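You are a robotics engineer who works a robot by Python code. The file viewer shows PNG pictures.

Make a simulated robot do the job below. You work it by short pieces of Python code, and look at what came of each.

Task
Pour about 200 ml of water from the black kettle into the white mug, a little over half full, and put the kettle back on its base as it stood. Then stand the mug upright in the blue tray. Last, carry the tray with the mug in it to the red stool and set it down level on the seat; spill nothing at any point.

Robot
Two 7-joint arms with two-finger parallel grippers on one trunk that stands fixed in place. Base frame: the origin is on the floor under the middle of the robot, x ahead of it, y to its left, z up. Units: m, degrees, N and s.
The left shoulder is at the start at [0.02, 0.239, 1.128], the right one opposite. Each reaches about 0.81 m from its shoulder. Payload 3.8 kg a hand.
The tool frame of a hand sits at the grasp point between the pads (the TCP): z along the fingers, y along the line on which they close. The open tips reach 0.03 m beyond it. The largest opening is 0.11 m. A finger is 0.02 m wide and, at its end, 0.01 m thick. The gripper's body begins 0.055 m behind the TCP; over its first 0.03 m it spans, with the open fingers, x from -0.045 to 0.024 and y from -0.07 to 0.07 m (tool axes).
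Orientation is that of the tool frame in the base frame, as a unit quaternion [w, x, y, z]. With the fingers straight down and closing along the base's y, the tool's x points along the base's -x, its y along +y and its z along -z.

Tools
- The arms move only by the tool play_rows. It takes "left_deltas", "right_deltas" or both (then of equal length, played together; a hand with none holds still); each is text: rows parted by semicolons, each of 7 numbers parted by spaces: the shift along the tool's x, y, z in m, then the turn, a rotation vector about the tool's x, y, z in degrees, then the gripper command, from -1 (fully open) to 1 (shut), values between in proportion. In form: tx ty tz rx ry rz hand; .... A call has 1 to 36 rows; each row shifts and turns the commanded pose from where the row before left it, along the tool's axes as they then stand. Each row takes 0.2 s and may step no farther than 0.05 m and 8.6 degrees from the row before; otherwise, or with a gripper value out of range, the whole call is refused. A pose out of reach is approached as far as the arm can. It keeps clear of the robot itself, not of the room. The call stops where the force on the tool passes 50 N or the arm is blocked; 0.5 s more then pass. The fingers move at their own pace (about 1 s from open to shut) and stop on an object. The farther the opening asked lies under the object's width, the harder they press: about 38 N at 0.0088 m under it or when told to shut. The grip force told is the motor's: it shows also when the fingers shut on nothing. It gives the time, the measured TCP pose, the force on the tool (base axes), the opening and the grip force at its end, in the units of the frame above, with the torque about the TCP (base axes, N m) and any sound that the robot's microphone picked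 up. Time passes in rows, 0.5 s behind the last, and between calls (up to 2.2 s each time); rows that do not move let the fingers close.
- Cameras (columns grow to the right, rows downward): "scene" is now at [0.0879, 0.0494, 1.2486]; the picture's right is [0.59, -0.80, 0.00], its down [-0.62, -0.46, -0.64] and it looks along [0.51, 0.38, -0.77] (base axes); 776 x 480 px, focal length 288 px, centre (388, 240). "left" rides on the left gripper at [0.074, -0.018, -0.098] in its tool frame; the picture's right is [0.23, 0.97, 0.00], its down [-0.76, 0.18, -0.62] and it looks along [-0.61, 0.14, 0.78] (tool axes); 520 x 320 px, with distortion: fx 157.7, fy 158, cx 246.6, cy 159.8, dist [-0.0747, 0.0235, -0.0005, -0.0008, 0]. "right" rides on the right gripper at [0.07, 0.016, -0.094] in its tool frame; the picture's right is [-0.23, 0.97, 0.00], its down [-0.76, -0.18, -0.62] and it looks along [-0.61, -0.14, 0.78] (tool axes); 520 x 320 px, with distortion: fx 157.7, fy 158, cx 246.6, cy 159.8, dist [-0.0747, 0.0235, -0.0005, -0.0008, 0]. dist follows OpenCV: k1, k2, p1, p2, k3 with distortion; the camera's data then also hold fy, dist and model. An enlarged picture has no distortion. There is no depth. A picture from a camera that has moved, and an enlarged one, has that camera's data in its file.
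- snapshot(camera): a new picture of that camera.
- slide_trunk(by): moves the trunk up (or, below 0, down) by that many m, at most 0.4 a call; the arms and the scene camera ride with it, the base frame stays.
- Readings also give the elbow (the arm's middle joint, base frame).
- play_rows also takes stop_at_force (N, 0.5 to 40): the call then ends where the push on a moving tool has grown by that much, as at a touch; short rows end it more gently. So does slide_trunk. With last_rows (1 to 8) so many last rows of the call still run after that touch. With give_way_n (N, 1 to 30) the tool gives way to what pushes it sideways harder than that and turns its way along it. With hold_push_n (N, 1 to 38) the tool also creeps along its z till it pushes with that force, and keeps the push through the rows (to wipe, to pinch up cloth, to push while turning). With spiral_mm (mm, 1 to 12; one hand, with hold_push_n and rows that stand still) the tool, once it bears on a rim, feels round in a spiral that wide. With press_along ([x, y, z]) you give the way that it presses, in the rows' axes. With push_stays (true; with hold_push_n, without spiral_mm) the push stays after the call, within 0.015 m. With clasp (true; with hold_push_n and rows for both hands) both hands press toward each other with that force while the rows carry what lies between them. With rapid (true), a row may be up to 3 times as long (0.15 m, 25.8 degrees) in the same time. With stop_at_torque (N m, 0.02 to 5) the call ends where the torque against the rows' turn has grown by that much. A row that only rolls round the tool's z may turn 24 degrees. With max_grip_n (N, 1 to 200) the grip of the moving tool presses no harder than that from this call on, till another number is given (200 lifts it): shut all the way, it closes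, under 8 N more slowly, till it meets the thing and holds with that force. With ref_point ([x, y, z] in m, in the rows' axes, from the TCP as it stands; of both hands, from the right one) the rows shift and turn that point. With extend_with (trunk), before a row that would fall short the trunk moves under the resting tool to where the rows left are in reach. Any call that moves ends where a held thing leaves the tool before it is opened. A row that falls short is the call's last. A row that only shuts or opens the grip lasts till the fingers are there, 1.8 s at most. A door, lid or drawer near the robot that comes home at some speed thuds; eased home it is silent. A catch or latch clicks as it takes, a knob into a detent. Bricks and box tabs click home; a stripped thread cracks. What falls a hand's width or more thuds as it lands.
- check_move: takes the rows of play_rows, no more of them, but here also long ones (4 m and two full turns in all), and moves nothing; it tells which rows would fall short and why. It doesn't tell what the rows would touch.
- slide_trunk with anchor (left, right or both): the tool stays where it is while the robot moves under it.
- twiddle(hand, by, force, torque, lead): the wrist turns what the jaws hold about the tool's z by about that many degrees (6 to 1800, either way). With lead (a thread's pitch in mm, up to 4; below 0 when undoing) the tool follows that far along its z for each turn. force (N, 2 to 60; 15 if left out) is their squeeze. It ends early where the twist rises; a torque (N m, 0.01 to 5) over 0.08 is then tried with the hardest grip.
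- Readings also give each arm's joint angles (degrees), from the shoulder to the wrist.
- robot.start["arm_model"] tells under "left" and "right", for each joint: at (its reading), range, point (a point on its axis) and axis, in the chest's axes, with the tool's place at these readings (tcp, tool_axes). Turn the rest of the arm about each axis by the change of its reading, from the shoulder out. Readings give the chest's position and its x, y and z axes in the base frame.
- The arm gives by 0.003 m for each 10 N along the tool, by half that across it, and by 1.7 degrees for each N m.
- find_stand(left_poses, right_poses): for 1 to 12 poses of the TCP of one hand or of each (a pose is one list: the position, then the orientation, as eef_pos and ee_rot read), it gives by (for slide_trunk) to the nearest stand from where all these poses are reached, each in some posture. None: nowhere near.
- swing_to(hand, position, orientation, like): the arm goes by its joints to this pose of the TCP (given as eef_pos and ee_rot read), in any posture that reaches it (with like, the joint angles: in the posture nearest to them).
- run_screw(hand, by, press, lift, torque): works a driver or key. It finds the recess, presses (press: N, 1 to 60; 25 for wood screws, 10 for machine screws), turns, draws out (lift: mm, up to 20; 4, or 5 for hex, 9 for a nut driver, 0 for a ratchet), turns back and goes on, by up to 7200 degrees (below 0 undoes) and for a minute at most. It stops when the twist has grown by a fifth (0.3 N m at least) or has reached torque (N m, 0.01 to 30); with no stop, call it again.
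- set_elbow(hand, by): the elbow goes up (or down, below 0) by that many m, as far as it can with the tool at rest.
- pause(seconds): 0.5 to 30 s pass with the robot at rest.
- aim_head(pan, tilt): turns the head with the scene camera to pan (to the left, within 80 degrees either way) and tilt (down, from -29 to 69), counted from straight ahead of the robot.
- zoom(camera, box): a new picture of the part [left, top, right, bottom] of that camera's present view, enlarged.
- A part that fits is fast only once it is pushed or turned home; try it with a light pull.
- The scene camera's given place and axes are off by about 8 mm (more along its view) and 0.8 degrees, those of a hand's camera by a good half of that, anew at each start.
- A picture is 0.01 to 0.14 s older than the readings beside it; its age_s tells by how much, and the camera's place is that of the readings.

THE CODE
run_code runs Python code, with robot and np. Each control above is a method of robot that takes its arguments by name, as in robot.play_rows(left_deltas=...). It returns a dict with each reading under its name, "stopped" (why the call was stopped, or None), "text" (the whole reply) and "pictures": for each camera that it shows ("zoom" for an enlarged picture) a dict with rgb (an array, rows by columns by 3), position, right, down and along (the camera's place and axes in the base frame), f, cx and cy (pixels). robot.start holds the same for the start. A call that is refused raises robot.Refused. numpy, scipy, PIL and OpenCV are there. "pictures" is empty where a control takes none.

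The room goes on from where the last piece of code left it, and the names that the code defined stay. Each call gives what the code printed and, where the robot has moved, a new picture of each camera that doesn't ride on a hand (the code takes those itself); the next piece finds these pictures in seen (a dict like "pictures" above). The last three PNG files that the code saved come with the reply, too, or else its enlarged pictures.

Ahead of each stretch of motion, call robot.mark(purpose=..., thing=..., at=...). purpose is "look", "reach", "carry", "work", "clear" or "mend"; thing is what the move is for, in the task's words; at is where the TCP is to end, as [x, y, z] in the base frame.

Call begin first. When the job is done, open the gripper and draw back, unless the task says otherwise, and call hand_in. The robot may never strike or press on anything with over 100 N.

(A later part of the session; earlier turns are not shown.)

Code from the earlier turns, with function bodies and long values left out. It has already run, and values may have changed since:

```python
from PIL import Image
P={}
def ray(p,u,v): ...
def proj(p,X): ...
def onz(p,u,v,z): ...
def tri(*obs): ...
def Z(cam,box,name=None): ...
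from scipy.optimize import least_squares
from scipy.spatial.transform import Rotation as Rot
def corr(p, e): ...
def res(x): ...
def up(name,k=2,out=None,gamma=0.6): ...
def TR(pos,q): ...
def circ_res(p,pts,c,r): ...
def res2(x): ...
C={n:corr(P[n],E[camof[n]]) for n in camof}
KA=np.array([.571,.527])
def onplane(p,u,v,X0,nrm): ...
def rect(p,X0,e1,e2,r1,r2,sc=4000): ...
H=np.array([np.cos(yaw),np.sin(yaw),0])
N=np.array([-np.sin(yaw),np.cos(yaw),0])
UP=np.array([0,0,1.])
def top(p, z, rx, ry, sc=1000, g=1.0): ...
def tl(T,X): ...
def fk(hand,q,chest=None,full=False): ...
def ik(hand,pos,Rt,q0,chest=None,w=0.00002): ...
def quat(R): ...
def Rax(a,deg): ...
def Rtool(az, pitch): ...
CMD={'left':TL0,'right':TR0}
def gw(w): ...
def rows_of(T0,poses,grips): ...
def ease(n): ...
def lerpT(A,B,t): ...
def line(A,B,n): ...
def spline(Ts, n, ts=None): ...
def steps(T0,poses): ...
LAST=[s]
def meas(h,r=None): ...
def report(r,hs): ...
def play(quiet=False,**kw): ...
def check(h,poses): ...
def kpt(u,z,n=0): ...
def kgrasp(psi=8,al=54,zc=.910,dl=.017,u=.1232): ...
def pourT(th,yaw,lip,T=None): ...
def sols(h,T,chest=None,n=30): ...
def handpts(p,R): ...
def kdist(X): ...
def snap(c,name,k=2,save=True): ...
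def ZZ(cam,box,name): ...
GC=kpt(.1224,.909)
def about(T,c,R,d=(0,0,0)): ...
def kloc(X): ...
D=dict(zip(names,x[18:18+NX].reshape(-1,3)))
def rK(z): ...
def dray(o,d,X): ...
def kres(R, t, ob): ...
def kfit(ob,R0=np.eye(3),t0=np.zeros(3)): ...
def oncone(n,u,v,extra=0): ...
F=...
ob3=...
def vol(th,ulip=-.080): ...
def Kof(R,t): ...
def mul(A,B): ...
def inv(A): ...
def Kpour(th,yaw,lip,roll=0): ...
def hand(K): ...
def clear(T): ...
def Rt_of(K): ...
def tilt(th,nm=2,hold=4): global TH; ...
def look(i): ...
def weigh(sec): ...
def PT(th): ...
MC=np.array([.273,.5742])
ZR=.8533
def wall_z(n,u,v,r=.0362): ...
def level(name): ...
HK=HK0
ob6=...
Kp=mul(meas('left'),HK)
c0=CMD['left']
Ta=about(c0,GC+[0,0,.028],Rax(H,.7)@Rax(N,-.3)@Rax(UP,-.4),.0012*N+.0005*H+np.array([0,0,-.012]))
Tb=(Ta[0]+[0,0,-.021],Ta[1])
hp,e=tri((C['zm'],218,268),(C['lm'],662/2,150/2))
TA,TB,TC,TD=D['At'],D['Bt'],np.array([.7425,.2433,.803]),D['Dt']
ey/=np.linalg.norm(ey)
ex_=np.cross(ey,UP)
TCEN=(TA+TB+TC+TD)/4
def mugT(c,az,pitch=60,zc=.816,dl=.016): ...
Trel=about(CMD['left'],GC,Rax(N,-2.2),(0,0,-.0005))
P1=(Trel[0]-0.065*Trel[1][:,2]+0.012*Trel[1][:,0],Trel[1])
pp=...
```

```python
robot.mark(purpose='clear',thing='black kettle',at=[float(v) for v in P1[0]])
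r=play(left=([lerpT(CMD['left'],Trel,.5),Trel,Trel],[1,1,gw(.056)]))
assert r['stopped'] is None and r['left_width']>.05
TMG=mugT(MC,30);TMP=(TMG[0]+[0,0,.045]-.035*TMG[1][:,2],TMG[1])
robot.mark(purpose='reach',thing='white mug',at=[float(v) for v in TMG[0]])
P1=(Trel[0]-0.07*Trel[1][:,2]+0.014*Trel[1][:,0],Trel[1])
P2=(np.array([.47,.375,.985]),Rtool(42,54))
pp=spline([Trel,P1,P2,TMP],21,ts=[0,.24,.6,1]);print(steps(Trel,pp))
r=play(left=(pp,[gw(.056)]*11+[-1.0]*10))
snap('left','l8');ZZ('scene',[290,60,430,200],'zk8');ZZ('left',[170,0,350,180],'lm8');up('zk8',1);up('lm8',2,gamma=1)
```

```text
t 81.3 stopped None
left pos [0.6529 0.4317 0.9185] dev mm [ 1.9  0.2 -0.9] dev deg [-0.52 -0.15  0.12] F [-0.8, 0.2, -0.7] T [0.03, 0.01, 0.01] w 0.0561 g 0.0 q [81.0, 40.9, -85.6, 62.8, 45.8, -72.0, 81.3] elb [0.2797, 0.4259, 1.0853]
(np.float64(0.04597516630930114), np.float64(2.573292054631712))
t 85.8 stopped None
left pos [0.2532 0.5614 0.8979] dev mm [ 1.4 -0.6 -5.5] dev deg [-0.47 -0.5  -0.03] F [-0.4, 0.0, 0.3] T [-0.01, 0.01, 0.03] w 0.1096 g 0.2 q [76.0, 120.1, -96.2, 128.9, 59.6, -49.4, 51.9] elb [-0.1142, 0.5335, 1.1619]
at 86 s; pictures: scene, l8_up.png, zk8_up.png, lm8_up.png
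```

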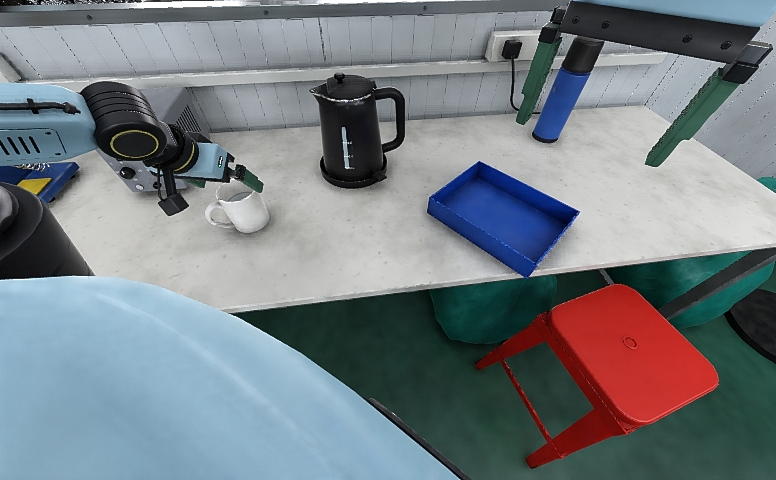

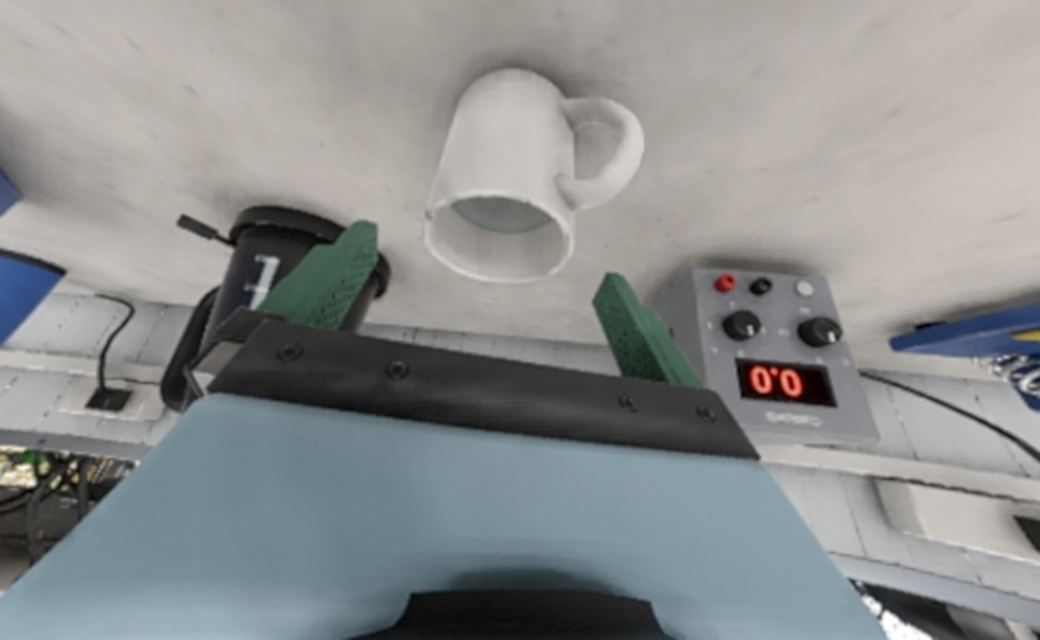

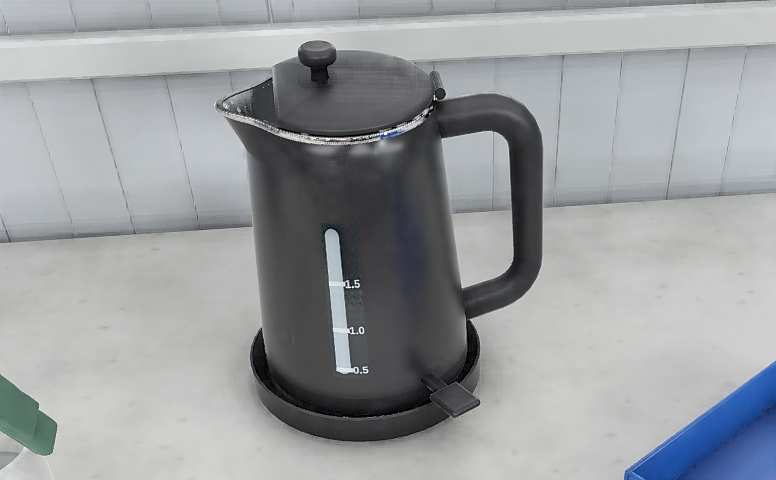

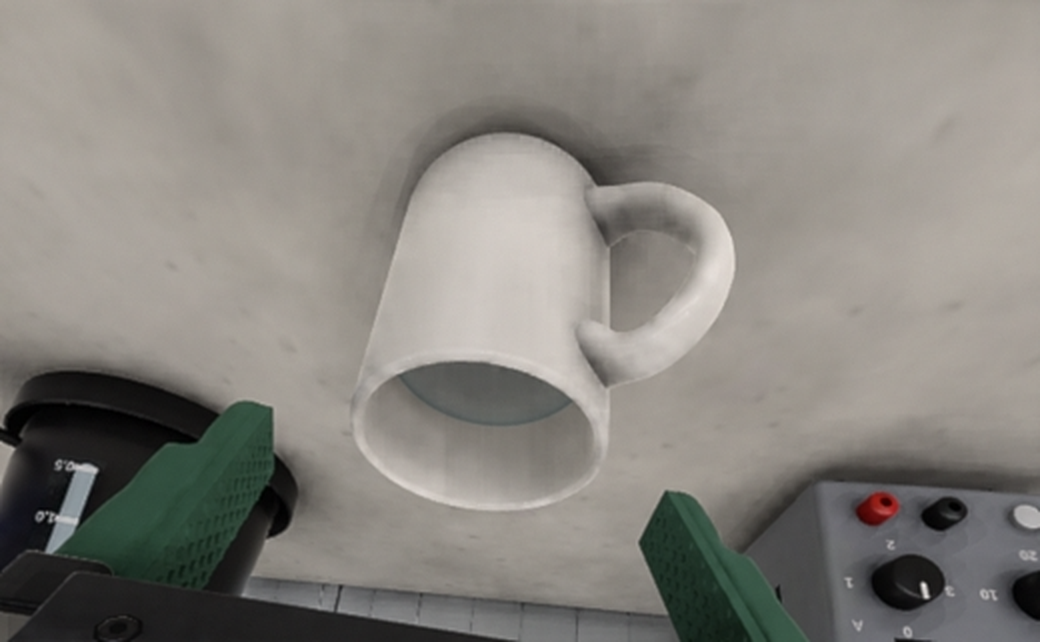

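```python
pts=np.array([(351,420),(365,378),(410,355),(470,348),(540,358),(590,390),(609,435),(590,482),(510,511),(440,504),(375,470)])/2
f=least_squares(lambda y:circ_res(C['lm8'],pts,np.r_[y[:2],ZR],y[2]),[.27,.57,.04]);print(f.x,np.abs(f.fun).max())
print('level',[round(wall_z('lm8',u/2,v/2,.0357),4) for u,v in[(440,412),(500,426),(550,416)]])
MC2=(f.x[:2]+MC)/2
assert np.linalg.norm(MC2-MC)<.003
TMG=mugT(MC2,30,zc=.817)
pp=line(CMD['left'],TMG,7)
r=play(left=(pp,-1.0))
r=play(left=([TMG],1.0),max_grip_n=28)
snap('left','l9')
```

```text
[0.2708 0.574  0.04  ] 0.0012692180322092447
level [np.float64(0.8158), np.float64(0.8164), np.float64(0.8167)]
t 87.6 stopped None
left pos [0.2665 0.5705 0.8232] dev mm [ 0.7 -0.1 -5.9] dev deg [-0.63 -0.43  0.06] F [0.7, 0.4, -0.1] T [-0.01, 0.0, 0.02] w 0.1096 g 0.0 q [76.0, 111.6, -108.8, 121.0, 46.6, -40.5, 62.2] elb [-0.0707, 0.5497, 1.1421]
t 89.4 stopped None
left pos [0.2681 0.5714 0.8236] dev mm [ 2.3  0.8 -5.5] dev deg [-0.63 -0.43  0.06] F [0.2, -0.1, 0.7] T [-0.02, 0.02, 0.01] w 0.0787 g 22.6 q [75.9, 111.6, -108.7, 121.0, 46.7, -40.6, 62.2] elb [-0.0707, 0.5497, 1.1421]
at 89 s; pictures: scene, l9_up.png
```

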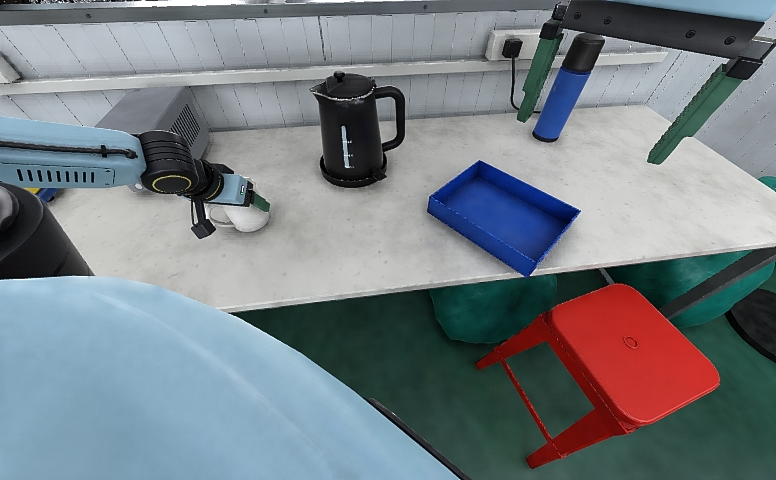

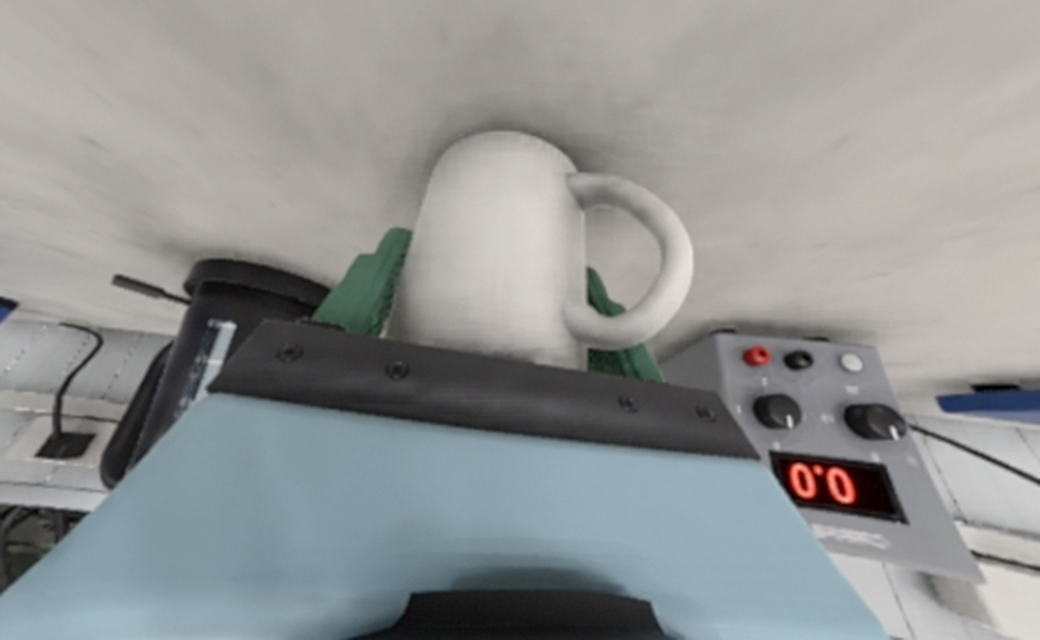

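```python
Mm=meas('left');HM=mul(inv(Mm),(np.r_[MC2,.755],np.eye(3)))  # hand -> mug foot
MP=TCEN+.007*ex_+.008*ey
def mughand(c,z,yaw): return mul((np.r_[c[:2],z],Rax(UP,yaw)),inv(HM))
TPL=mughand(MP,.758,-50)
robot.mark(purpose='carry',thing='white mug',at=[float(v) for v in TPL[0]])
c0=CMD['left']
way=[c0,(c0[0]+[.004,-.006,.04],c0[1]),mughand([.425,.345],.838,-24),mughand(MP-[.012,-.014,0],.835,-48),mughand(MP,.79,-50)]
pp=spline(way,30,ts=[0,.11,.5,.87,1]);print(steps(c0,pp))
for T in pp[::2]: print(mul(T,HM)[0])
print(check('left',pp+[TPL]))
r=play(left=(pp+[pp[-1]]*3,1.0));print(r.get('left_mean force'))
snap('left','l10');ZZ('scene',[410,120,600,290],'zt10');up('zt10',1,gamma=.8)
```

```text
(np.float64(0.044640496178585565), np.float64(3.9688344751791433))
[0.2691 0.5741 0.7619]
[0.2695 0.5735 0.7727]
[0.2712 0.571  0.7911]
[0.2759 0.5637 0.8052]
[0.2945 0.5343 0.8169]
[0.3299 0.4793 0.8275]
[0.3768 0.4098 0.8352]
[0.425 0.345 0.838]
[0.481  0.2844 0.8378]
[0.5441 0.2234 0.8373]
[0.5942 0.1766 0.8364]
[0.6201 0.1515 0.8351]
[0.6287 0.1417 0.8228]
[0.6326 0.137  0.8028]
[0.6334 0.1361 0.7914]
every row is in reach
t 96.3 stopped None
left pos [0.6289 0.137  0.8597] dev mm [ 0.  -0.3  1.1] dev deg [-0.53 -0.34  0.07] F [0.0, -0.4, -4.9] T [0.01, 0.04, 0.01] w 0.0787 g 23.2 q [79.4, 28.0, -91.5, 73.3, 67.8, -53.7, 32.3] elb [0.3114, 0.3629, 1.0716]
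[0.31, -0.1, -4.78]
at 96 s; pictures: scene, l10_up.png, zt10_up.png
```

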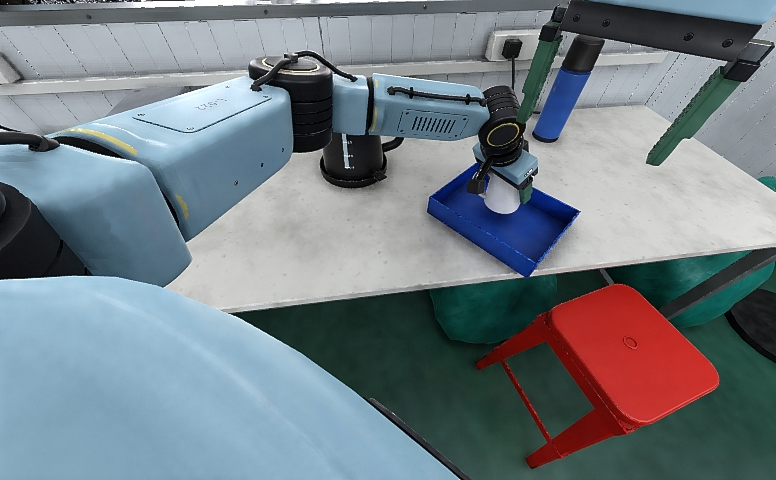

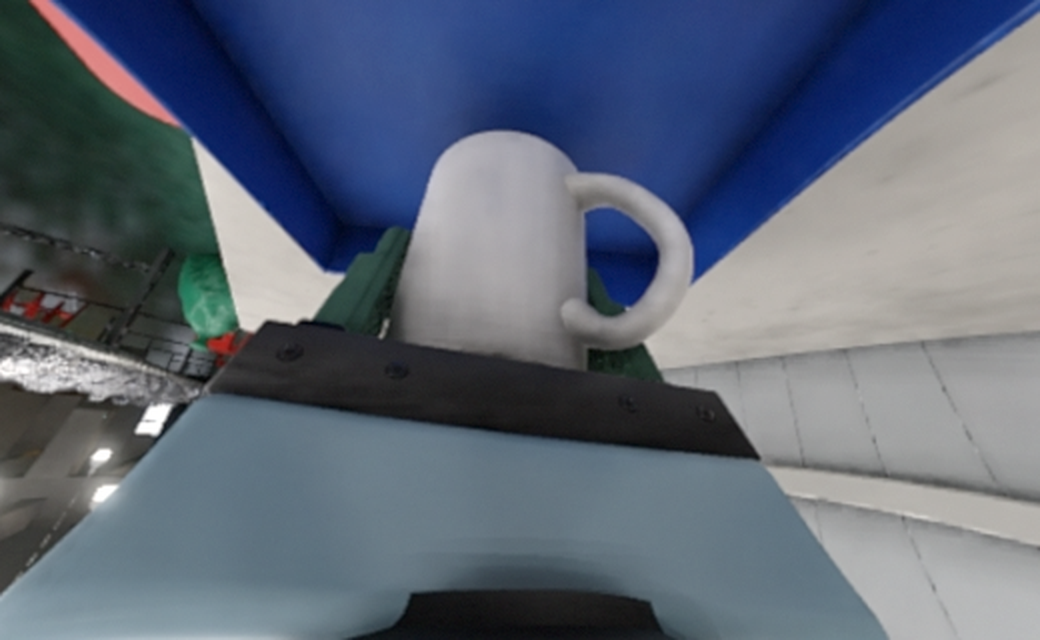

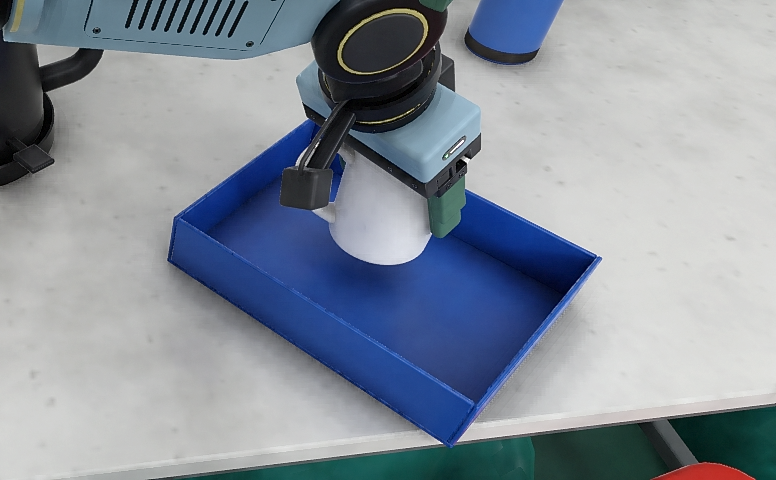

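```python
c0=CMD['left'];Rc=Rot.from_rotvec(np.radians([.5,.33,0])).as_matrix()
Ta=about(c0,mul(c0,HM)[0],Rc,(0,0,-.024));Tb=(Ta[0]+[0,0,-.015],Ta[1])
pp=[lerpT(c0,Ta,t) for t in(.2,.4,.6,.8,1)]+[lerpT(Ta,Tb,t) for t in np.arange(1,8)/7]
r=play(left=(pp,1.0),stop_at_force=4)
print('foot',mul(meas('left'),HM)[0]);snap('left','l11')
```

```text
t 99.1 stopped stopped in row 11 (left hand): the force on the tool changed by as much as was asked; the commanded pose now lies on the row's line, as far along as the tool got
left pos [0.6299 0.1361 0.8274] dev mm [0. 0. 0.] dev deg [0. 0. 0.] F [-0.4, -0.6, -2.5] T [0.02, -0.04, 0.01] w 0.0787 g 23.3 q [76.3, 26.2, -91.8, 69.7, 66.2, -51.2, 31.5] elb [0.3132, 0.3524, 1.055]
foot [0.6345 0.1349 0.7588]
at 99 s; pictures: scene, l11_up.png
```

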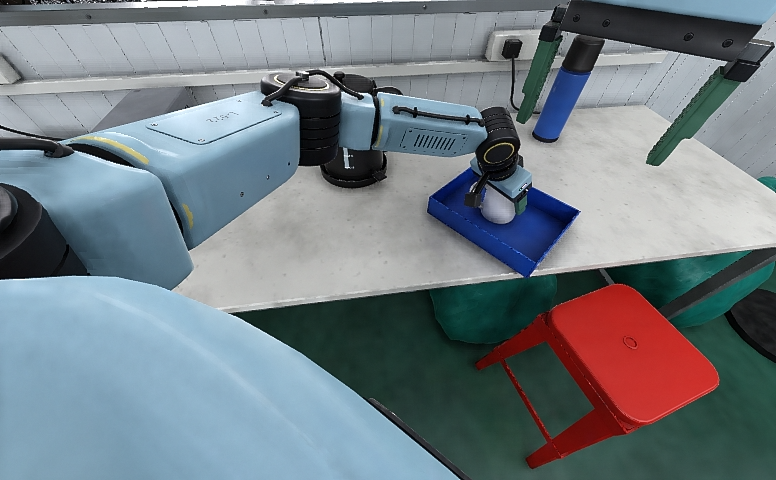

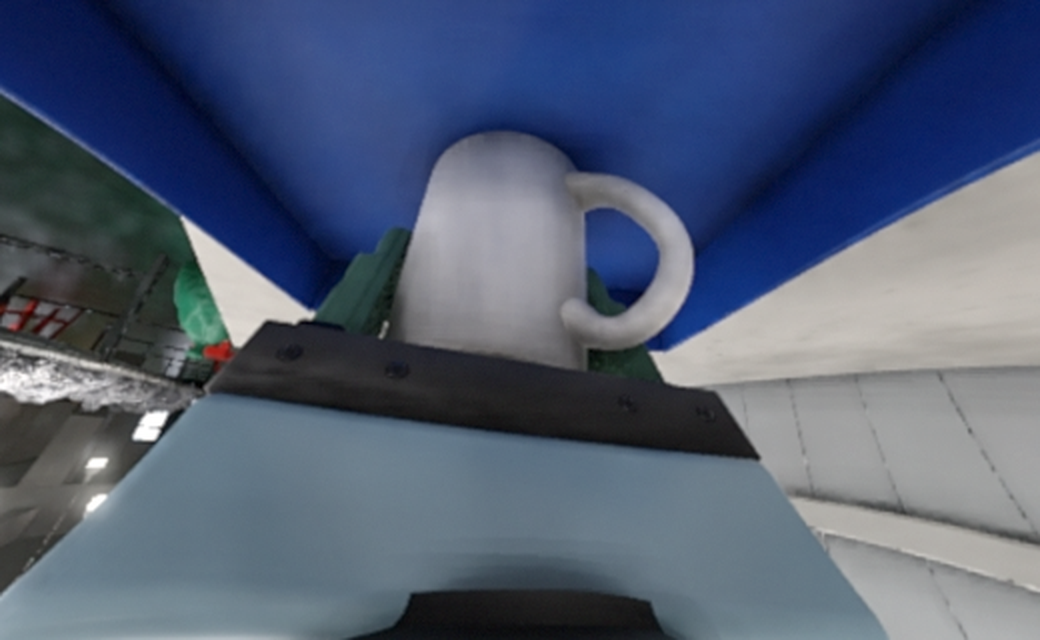

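```python
MUGT=mul(meas('left'),HM)[0]
azT=np.degrees(np.arctan2(ey[1],ey[0]))
MW=(TA+TB)/2+.0015*ex_
def trayG(gam=25,ztip=.7665,off=.013):
    R=Rtool(azT-180,90+gam);tip=np.r_[(MW+off*ey)[:2],ztip];return (tip-.03*R[:,2],R)
TTG=trayG();print(TTG)
T0tray=(np.r_[TCEN[:2],.755],Rax(UP,azT))
HT=mul(inv(TTG),T0tray)
def trayhand(c,z,az): return mul((np.r_[c[:2],z],Rax(UP,az)),inv(HT))
SC=np.array([.674,-.278])
way=[TTG,trayhand(TCEN,.785,azT),trayhand([.61,-.12],.79,70),trayhand([.60,-.35],.78,58),trayhand([.60,-.35],.65,58),trayhand([.63,-.32],.56,58),trayhand(SC,.55,58),trayhand(SC,.52,58)]
CMD['right']=meas('right')
TRP=(TTG[0]-.085*TTG[1][:,2],TTG[1])
for dz in(-.15,):
    qq=np.array(LAST[0]['right_joint angles'])
    for T in line(CMD['right'],(TRP[0]+[0,0,-dz],TRP[1]),8):
        qq,e=ik('right',*T,qq);print('app',np.round(qq),round(e,4))
    for A,B in zip([TRP]+way,way):
        for t in(.5,1):
            qq,e=ik('right',*lerpT(A,B,t),qq,1.1274+dz)
        print(B[0],np.round(qq),round(e,4),fk('right',qq,1.1274+dz,True)[2][3])
    sh=lambda T:(T[0]+[0,0,-dz],T[1])
    print(check('right',line(CMD['right'],sh(TRP),8)+[sh(T) for T in way]))
print(robot.find_stand(right_poses=[[float(v) for v in T[0]]+quat(T[1]) for T in [TRP]+way])['text'])
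```

```text
(array([0.5286, 0.1436, 0.7937]), array([[ 0.1318,  0.9894,  0.0615],
       [ 0.8967, -0.1454,  0.4181],
       [ 0.4226,  0.    , -0.9063]]))
app [102.   0. -73.  74. -82. 109. -98.] 0.0
app [100.   0. -73.  71. -82. 106. -90.] 0.0
app [ 98.  -0. -73.  68. -82. 102. -78.] 0.0
app [ 96.  -0. -73.  65. -83.  97. -64.] 0.0
app [ 93.  -0. -73.  63. -85.  91. -49.] 0.0
app [ 91.   0. -74.  62. -87.  85. -35.] 0.0
app [ 89.  -0. -74.  62. -89.  81. -25.] 0.0
app [ 89.  -0. -74.  61. -90.  80. -21.] 0.0
[0.5286 0.1436 0.7937] [ 83.  -7. -78.  53. -93.  73. -25.] 0.0 [ 0.335  -0.1721  0.9437]
[0.5286 0.1436 0.8237] [ 86.  -7. -77.  53. -92.  75. -24.] 0.0 [ 0.3361 -0.1713  0.9598]
[ 0.5182 -0.0864  0.8287] [ 82.  33. -74.  91. -91.  77. -14.] 0.0 [ 0.3048 -0.3891  0.9441]
[ 0.5172 -0.298   0.8187] [ 77.  58. -70.  92. -85.  77. -26.] 0.0 [ 0.2104 -0.4986  0.9454]
[ 0.5172 -0.298   0.6887] [ 65.  57. -75.  88. -91.  62. -31.] 0.0 [ 0.2061 -0.492   0.8994]
[ 0.5472 -0.268   0.5987] [ 59.  44. -77.  72. -93.  54. -37.] 0.0 [ 0.2389 -0.444   0.8558]
[ 0.5912 -0.226   0.5887] [ 62.  32. -77.  57. -92.  55. -41.] 0.0 [ 0.2772 -0.3857  0.8468]
[ 0.5912 -0.226   0.5587] [ 59.  29. -76.  51. -91.  53. -45.] 0.0 [ 0.2782 -0.3705  0.8331]
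right hand would fall short: row 9, 10 (row 9: the arm would meet the other arm; short by 0.008 m and 0.0 degrees; another posture of the arm reaches the last pose; with extend_with the robot looks for a place from which the rows are in reach)
by: None
at 99 s; pictures: scene
```

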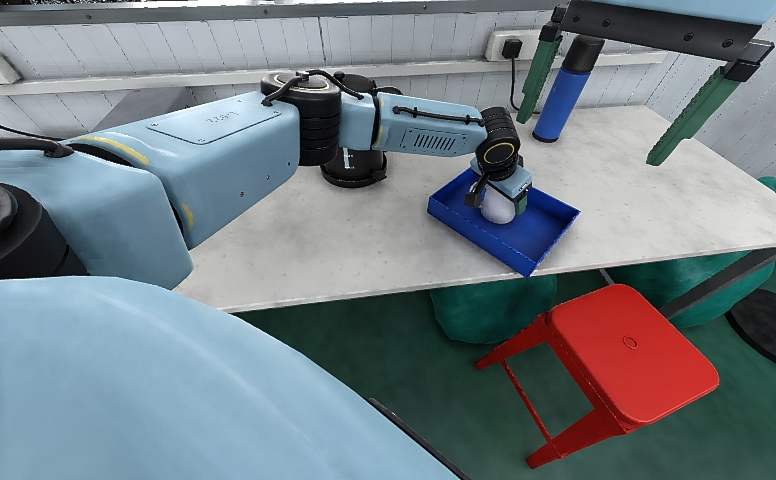

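```python
c0=CMD['left']
L1=(c0[0]-.05*c0[1][:,2]+[0,0,.04],c0[1]);LP=(np.array([.40,.39,1.04]),Rtool(0,50))
lp=spline([c0,L1,LP],18,ts=[0,.3,1]);lp+= [lp[-1]]*7
RA=(TRP[0]+[0,0,.15],TRP[1])
rp=[CMD['right']]*7+line(CMD['right'],RA,18)
print(steps(c0,lp),steps(CMD['right'],rp))
txt=robot.check_move(left_deltas=rows_of(c0,lp,[-1]*25),right_deltas=rows_of(CMD['right'],rp,[-1]*25))['text'];print(txt)
assert 'short' not in txt and steps(CMD['right'],rp)[1]<8.6
robot.mark(purpose='clear',thing='white mug',at=[float(v) for v in L1[0]])
r=play(left=([c0],-1.0),max_grip_n=200)
assert r['left_width']>.1
robot.mark(purpose='reach',thing='blue tray',at=[float(v) for v in TTG[0]])
r=play(left=(lp,-1.0),right=(rp,[-1.0]*9+[gw(.034)]*16))
snap('right','r12');ZZ('scene',[410,120,600,290],'zt12');up('zt12',1,gamma=.8)
```

```text
(np.float64(0.042671419435607275), np.float64(3.0192642452819642)) (np.float64(0.012903995904812353), np.float64(8.356047966450966))
every row is in reach
t 99.7 stopped None
left pos [0.6302 0.136  0.8278] dev mm [ 0.3 -0.1  0.4] dev deg [0. 0. 0.] F [0.0, 0.4, 0.0] T [-0.01, 0.01, 0.0] w 0.1099 g 0.0 q [76.3, 26.2, -91.8, 69.6, 66.2, -51.2, 31.4] elb [0.3132, 0.354, 1.0595]
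t 105.1 stopped None
left pos [0.4    0.3928 1.0401] dev mm [0.  2.8 0.1] dev deg [-0.03 -0.13 -0.25] F [-0.6, 0.6, 0.3] T [0.0, -0.01, 0.03] w 0.1099 g 0.0 q [90.4, 92.2, -78.4, 132.2, 71.4, -68.5, 43.6] elb [0.0385, 0.5607, 1.1357]
right pos [0.5238 0.1075 1.0201] dev mm [ 0.4 -0.6 -0.6] dev deg [-0.26  0.05 -0.03] F [0.0, -0.8, -0.1] T [-0.03, -0.01, -0.01] w 0.0337 g 0.1 q [93.8, 0.7, -83.9, 61.1, -80.6, 74.1, -21.8] elb [0.3405, -0.214, 1.1551]
at 105 s; pictures: scene, r12_up.png, zt12_up.png
```

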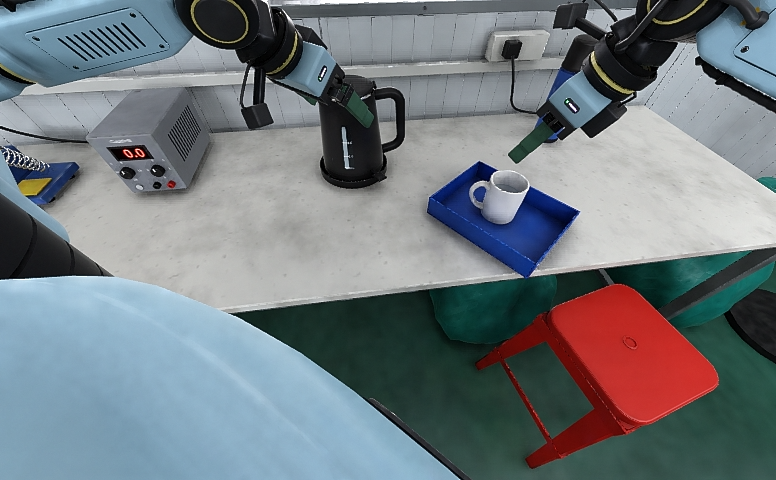

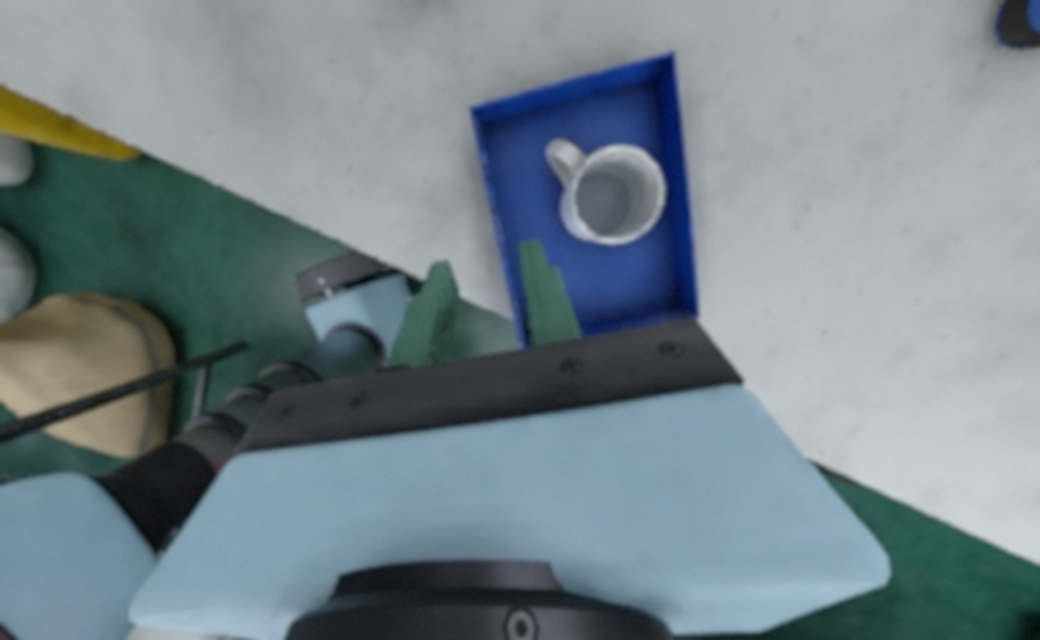

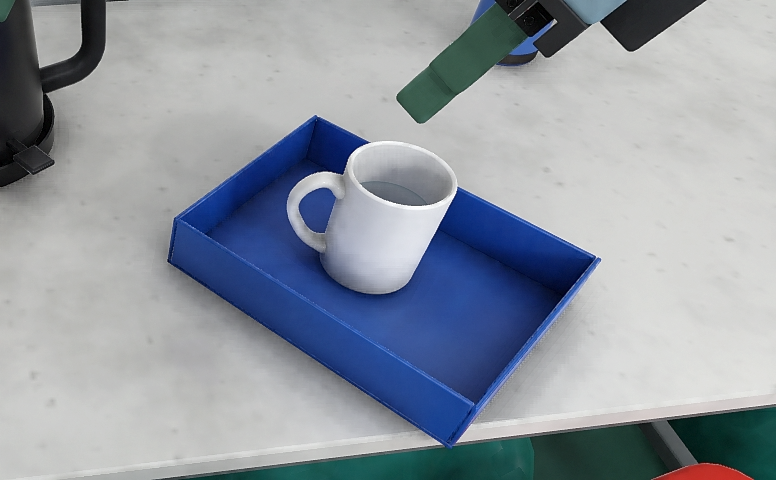

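```python
r=robot.slide_trunk(by=-.15);LAST[0]=r
for h in CMD: CMD[h]=(CMD[h][0]+[0,0,-.15],CMD[h][1])
report(r,['left','right']);print(r['chest position'])
snap('right','r13');ZZ('right',[180,0,420,200],'rt13');up('rt13',2,gamma=.8)
snap('scene','s13',save=False)
print(check('right',way))
```

```text
t 107.8 stopped None
left pos [0.4017 0.3932 0.8918] dev mm [1.7 3.2 1.8] dev deg [-0.03 -0.13 -0.25] F [0.4, -0.4, 0.3] T [-0.04, -0.01, -0.01] w 0.1099 g 0.0 q [106.8, 92.2, -94.6, 132.1, 71.2, -69.0, 43.3] elb [0.0381, 0.5626, 0.9836]
right pos [0.5244 0.1073 0.8719] dev mm [ 1.  -0.8  1.2] dev deg [-0.27  0.03  0.06] F [-0.6, -0.3, 0.3] T [-0.04, 0.0, 0.01] w 0.0337 g 0.1 q [94.0, 0.8, -84.1, 61.2, -80.3, 73.9, -21.9] elb [0.3431, -0.2136, 1.0081]
[-0.0002, 0.0002, 0.9816]
every row is in reach
at 108 s; pictures: scene, r13_up.png, rt13_up.png
```

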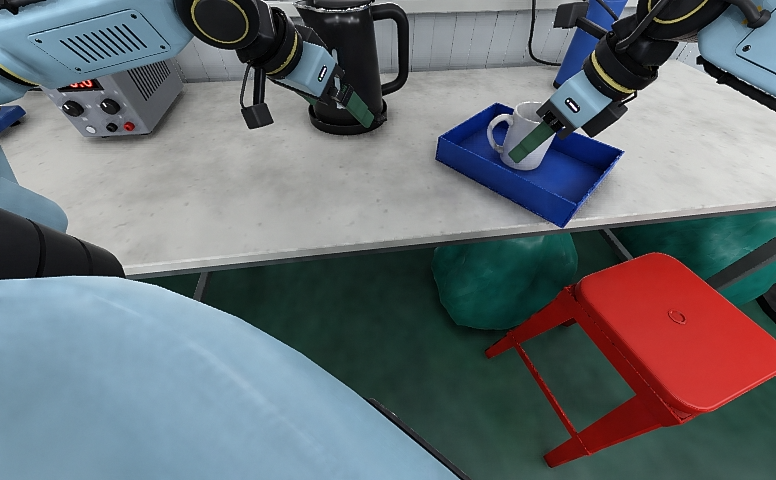

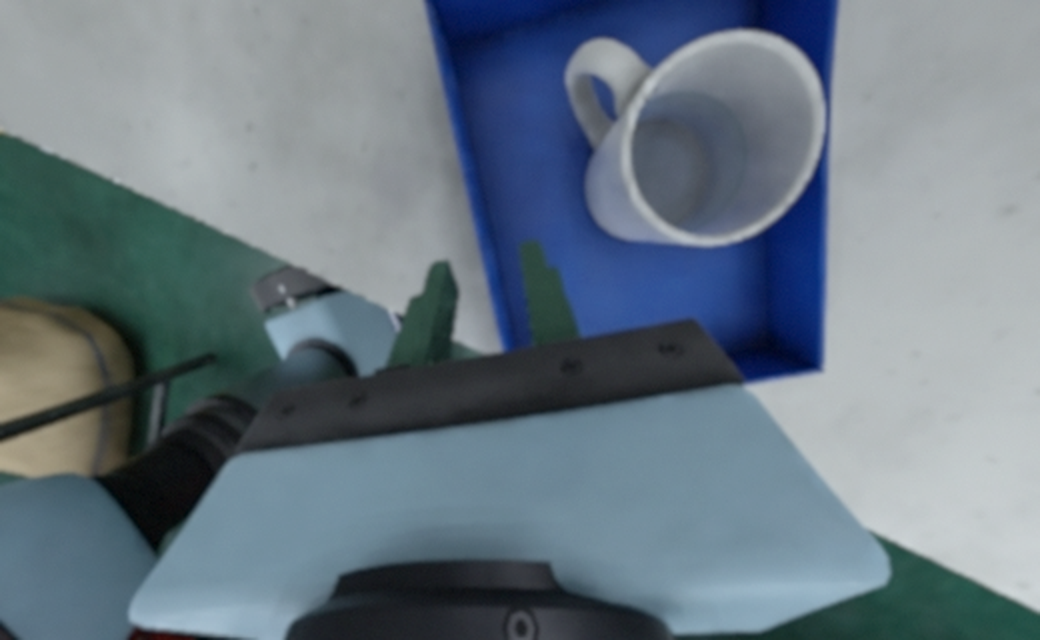

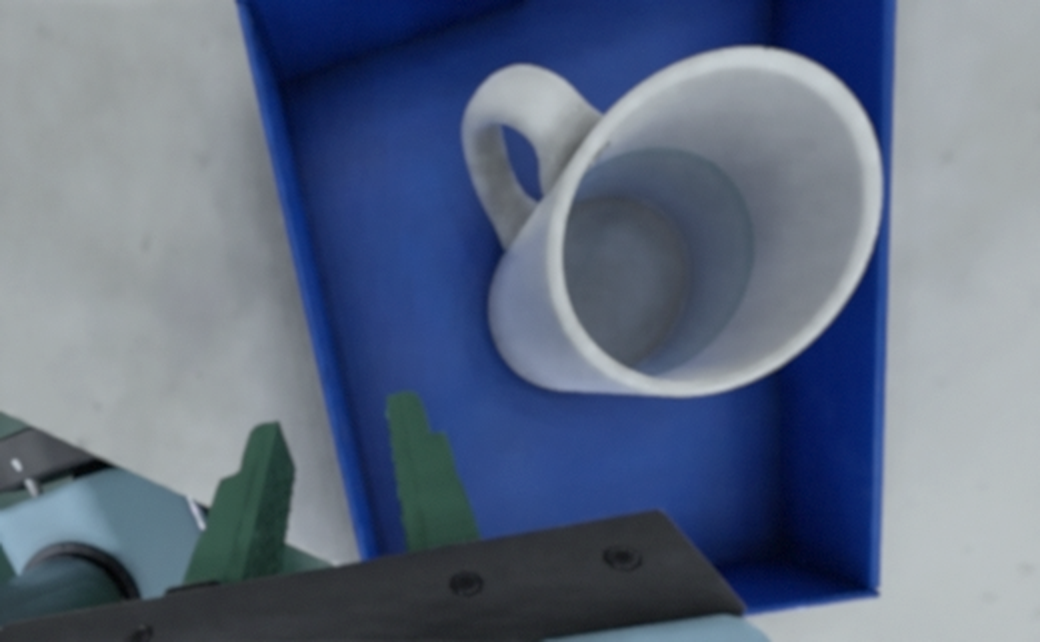

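```python
def tloc(X): X=np.array(X)-np.r_[MW[:2],0];return np.array([X@ex_,X@ey,X[2]])
for u,v in[(241,10),(299,285),(358,550)]: print('wall',tloc(onz(C['rt13'],u/2,v/2,.8036)))
print('D',tloc(onz(C['rt13'],879/2,595/2,.8036)),tloc(TD),tloc(TA),tloc(TB))
pts=np.array([(547,250),(570,165),(640,85),(750,46),(840,85),(882,185),(850,300),(770,375),(690,397),(590,360)])/2
f=least_squares(lambda y:circ_res(C['rt13'],pts,y[:3],.04),[.63,.13,.857]);print('mug',f.x,tloc(f.x))
print('tool',tloc(meas('right')[0]),tloc(TRP[0]))
ZZ('scene',[560,240,776,430],'zs13');up('zs13',1,gamma=1)
Image.fromarray(np.hstack([top(C['zs'],.5265,(.4,.95),(-.55,0),1200),top(C['zs13'],.5265,(.4,.95),(-.55,0),1200)])).save('stool.png')
ZZ('scene',[560,190,776,300],'zu13');up('zu13',1,gamma=.6)
```

```text
wall [-0.0054  0.1207  0.8036]
wall [-0.0064  0.0324  0.8036]
wall [-0.0064 -0.0762  0.8036]
D [ 0.1954 -0.1331  0.8036] [ 0.197  -0.1295  0.8038] [-0.0014 -0.1293  0.8039] [-0.0016  0.1293  0.8037]
mug [0.6355 0.1345 0.8552] [0.1071 0.0068 0.8552]
tool [ 0.0011 -0.0362  0.8719] [-0.     -0.0356  0.8707]
at 108 s; pictures: zs13_up.png, stool.png, zu13_up.png
```

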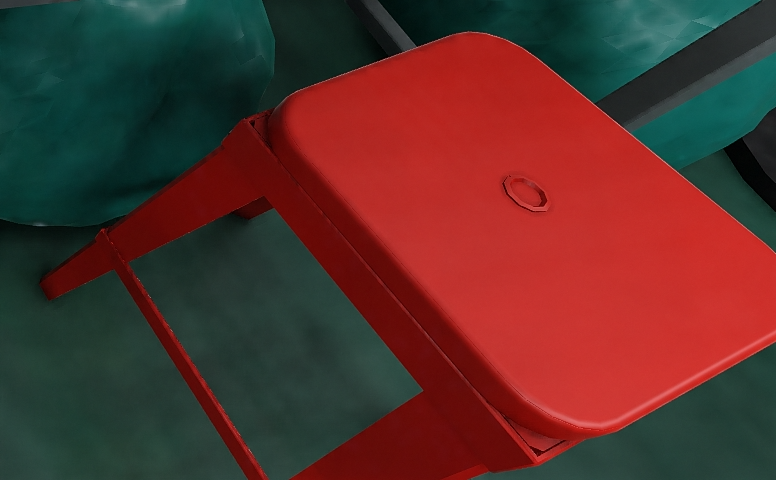

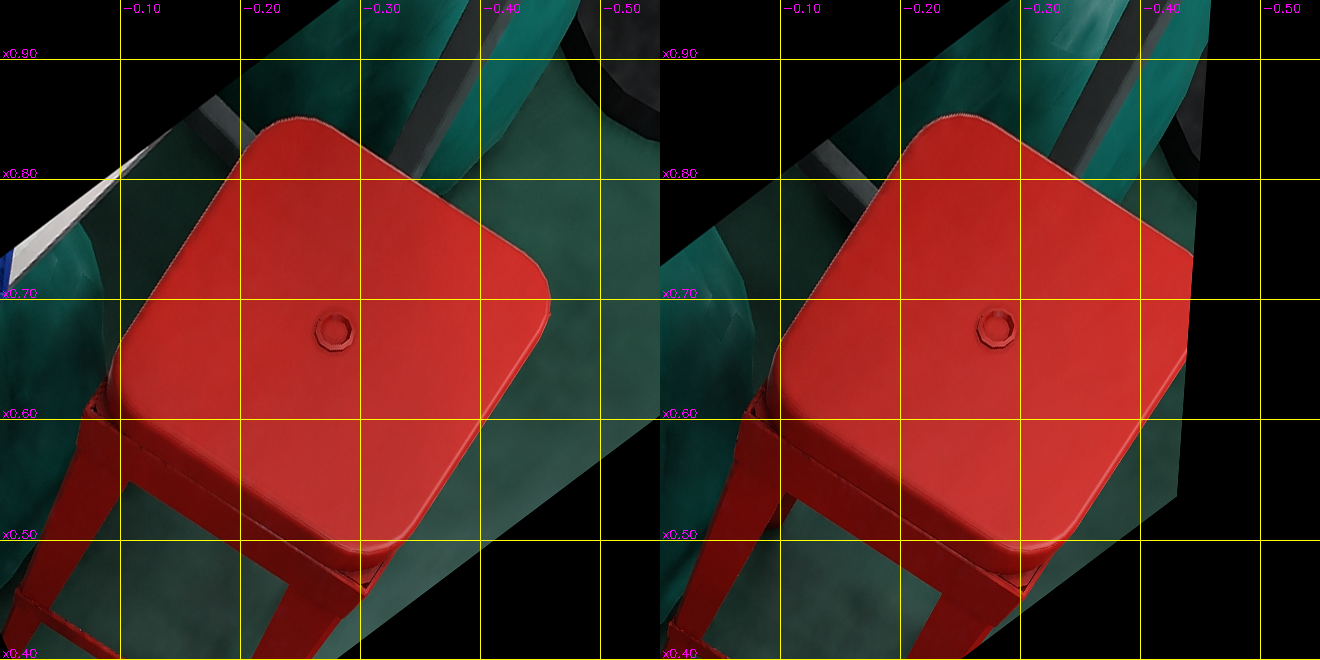

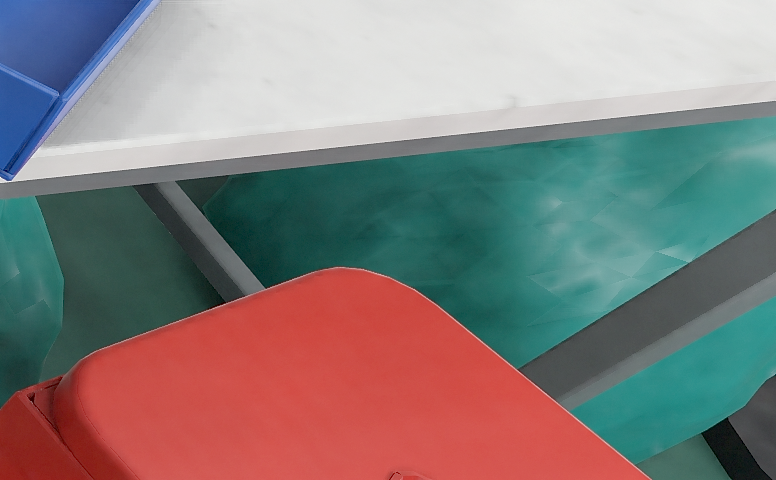

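```python
print('ring',tri((C['zs'],389,193),(C['zs13'],526,192)),tri((C['zs'],389,193),(C['zs13'],526,192),(C['lt'],43,77),(C['rs'],232,224)))
MW0=MW.copy();MW=MW0-.0055*ex_
TTG=trayG(ztip=.7655)
c0=CMD['right'];mid=(TTG[0]-.045*TTG[1][:,2],TTG[1])
pp=spline([c0,mid,(TTG[0]-.012*TTG[1][:,2],TTG[1])],7)
r=play(right=(pp,gw(.034)))
r=play(right=(line(CMD['right'],TTG,3),gw(.034)),stop_at_force=4)
snap('right','r14');ZZ('scene',[420,70,640,240],'zt14');up('zt14',1,gamma=.8)
print(tloc(meas('right')[0]+.03*meas('right')[1][:,2]))
```

```text
ring (array([ 0.6622, -0.272 ,  0.5412]), [0.0005, 0.0005]) (array([ 0.6714, -0.2766,  0.5306]), [0.0011, 0.0015, 0.001, 0.0011])
t 109.6 stopped None
right pos [0.5235 0.14   0.8039] dev mm [1.1 0.6 0.3] dev deg [-0.27  0.03  0.06] F [0.0, -0.3, 0.9] T [-0.03, 0.03, 0.0] w 0.0337 g 0.1 q [88.0, -4.6, -87.4, 55.8, -83.7, 68.2, -23.2] elb [0.34, -0.1829, 0.9726]
t 110.9 stopped stopped in row 3 (right hand): the force on the tool changed by as much as was asked; the commanded pose now lies on the row's line, as far along as the tool got
right pos [0.5247 0.143  0.7951] dev mm [0. 0. 0.] dev deg [0. 0. 0.] F [-1.1, -0.6, 1.9] T [0.03, -0.04, 0.04] w 0.0337 g 0.0 q [87.2, -5.6, -87.7, 54.3, -84.0, 67.6, -23.9] elb [0.337, -0.1791, 0.9669]
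[0.0017 0.0117 0.7678]
at 111 s; pictures: scene, r14_up.png, zt14_up.png
```

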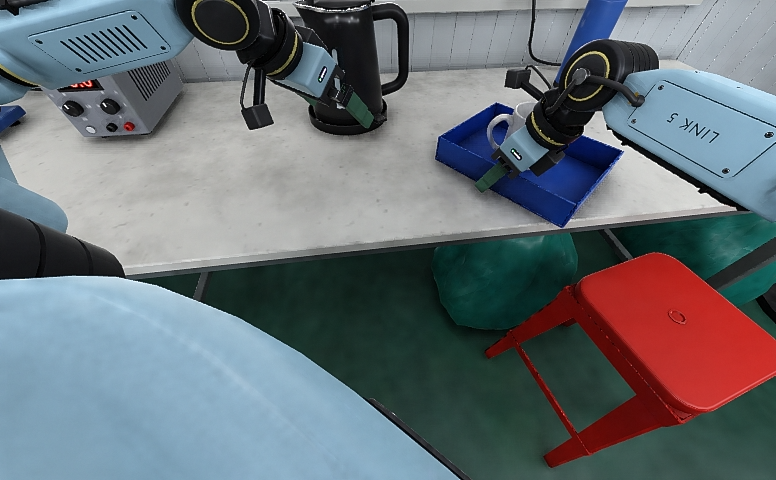

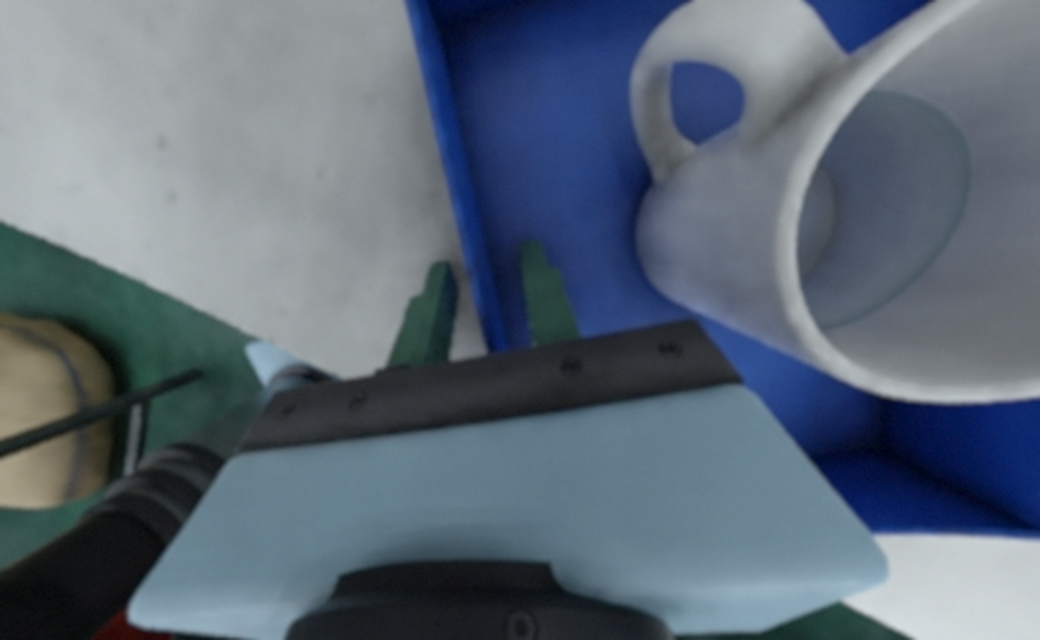

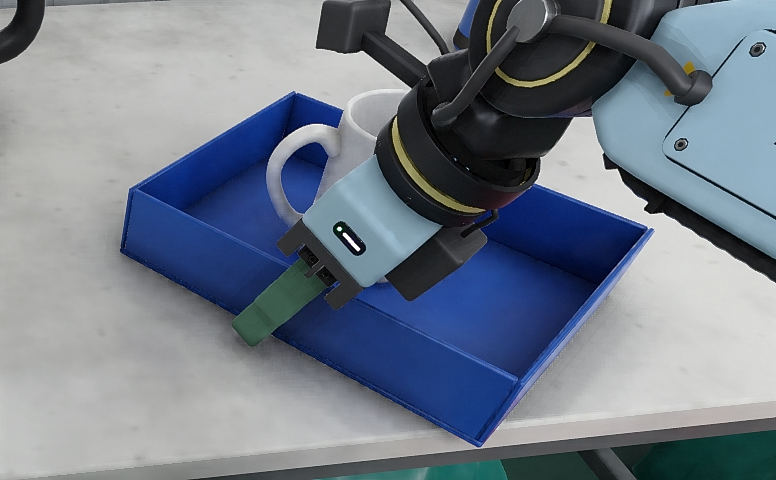

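```python
c0=CMD['right'];Tc=(c0[0]+[0,0,.002]-.001*ex_,TTG[1])
r=play(right=([Tc,Tc],[gw(.034),1.0]))
if r['right_grip_force']<30: r=play(right=([Tc]*2,1.0))
TGm=meas('right');snap('right','r15',save=False);ZZ('scene',[420,70,640,240],'zt15')
assert r['right_grip_force']>30
robot.mark(purpose='carry',thing='blue tray',at=[float(v) for v in trayhand(SC,.532,58)[0]])
piv=Tc[0]+.01*Tc[1][:,2]
T1=about(Tc,piv,Rax(ey,-1.2),(0,0,.022))
r=play(right=(line(Tc,T1,7)+[T1]*3,1.0));print(r.get('right_mean force'))
snap('right','r16');ZZ('scene',[420,70,640,240],'zt16');up('zt15',1,gamma=.8);up('zt16',1,gamma=.8)
```

```text
t 111.6 stopped None
right pos [0.5225 0.1437 0.7977] dev mm [-1.2  0.6  0.6] dev deg [ 0.54 -0.18  0.02] F [0.3, -0.1, -0.5] T [0.02, -0.02, -0.05] w 0.0035 g 37.9 q [87.2, -4.9, -87.5, 55.7, -84.1, 67.0, -23.1] elb [0.3376, -0.1826, 0.9671]
t 114.5 stopped None
right pos [0.5219 0.1423 0.8207] dev mm [-1.6 -0.9  1.6] dev deg [0.42 0.24 0.18] F [0.3, -1.5, -6.8] T [0.09, 0.73, -0.02] w 0.0035 g 37.9 q [89.5, -4.3, -86.8, 57.2, -83.8, 68.4, -21.9] elb [0.3393, -0.186, 0.98]
[0.21, -0.03, -7.17]
at 114 s; pictures: scene, r16_up.png, zt15_up.png, zt16_up.png
```

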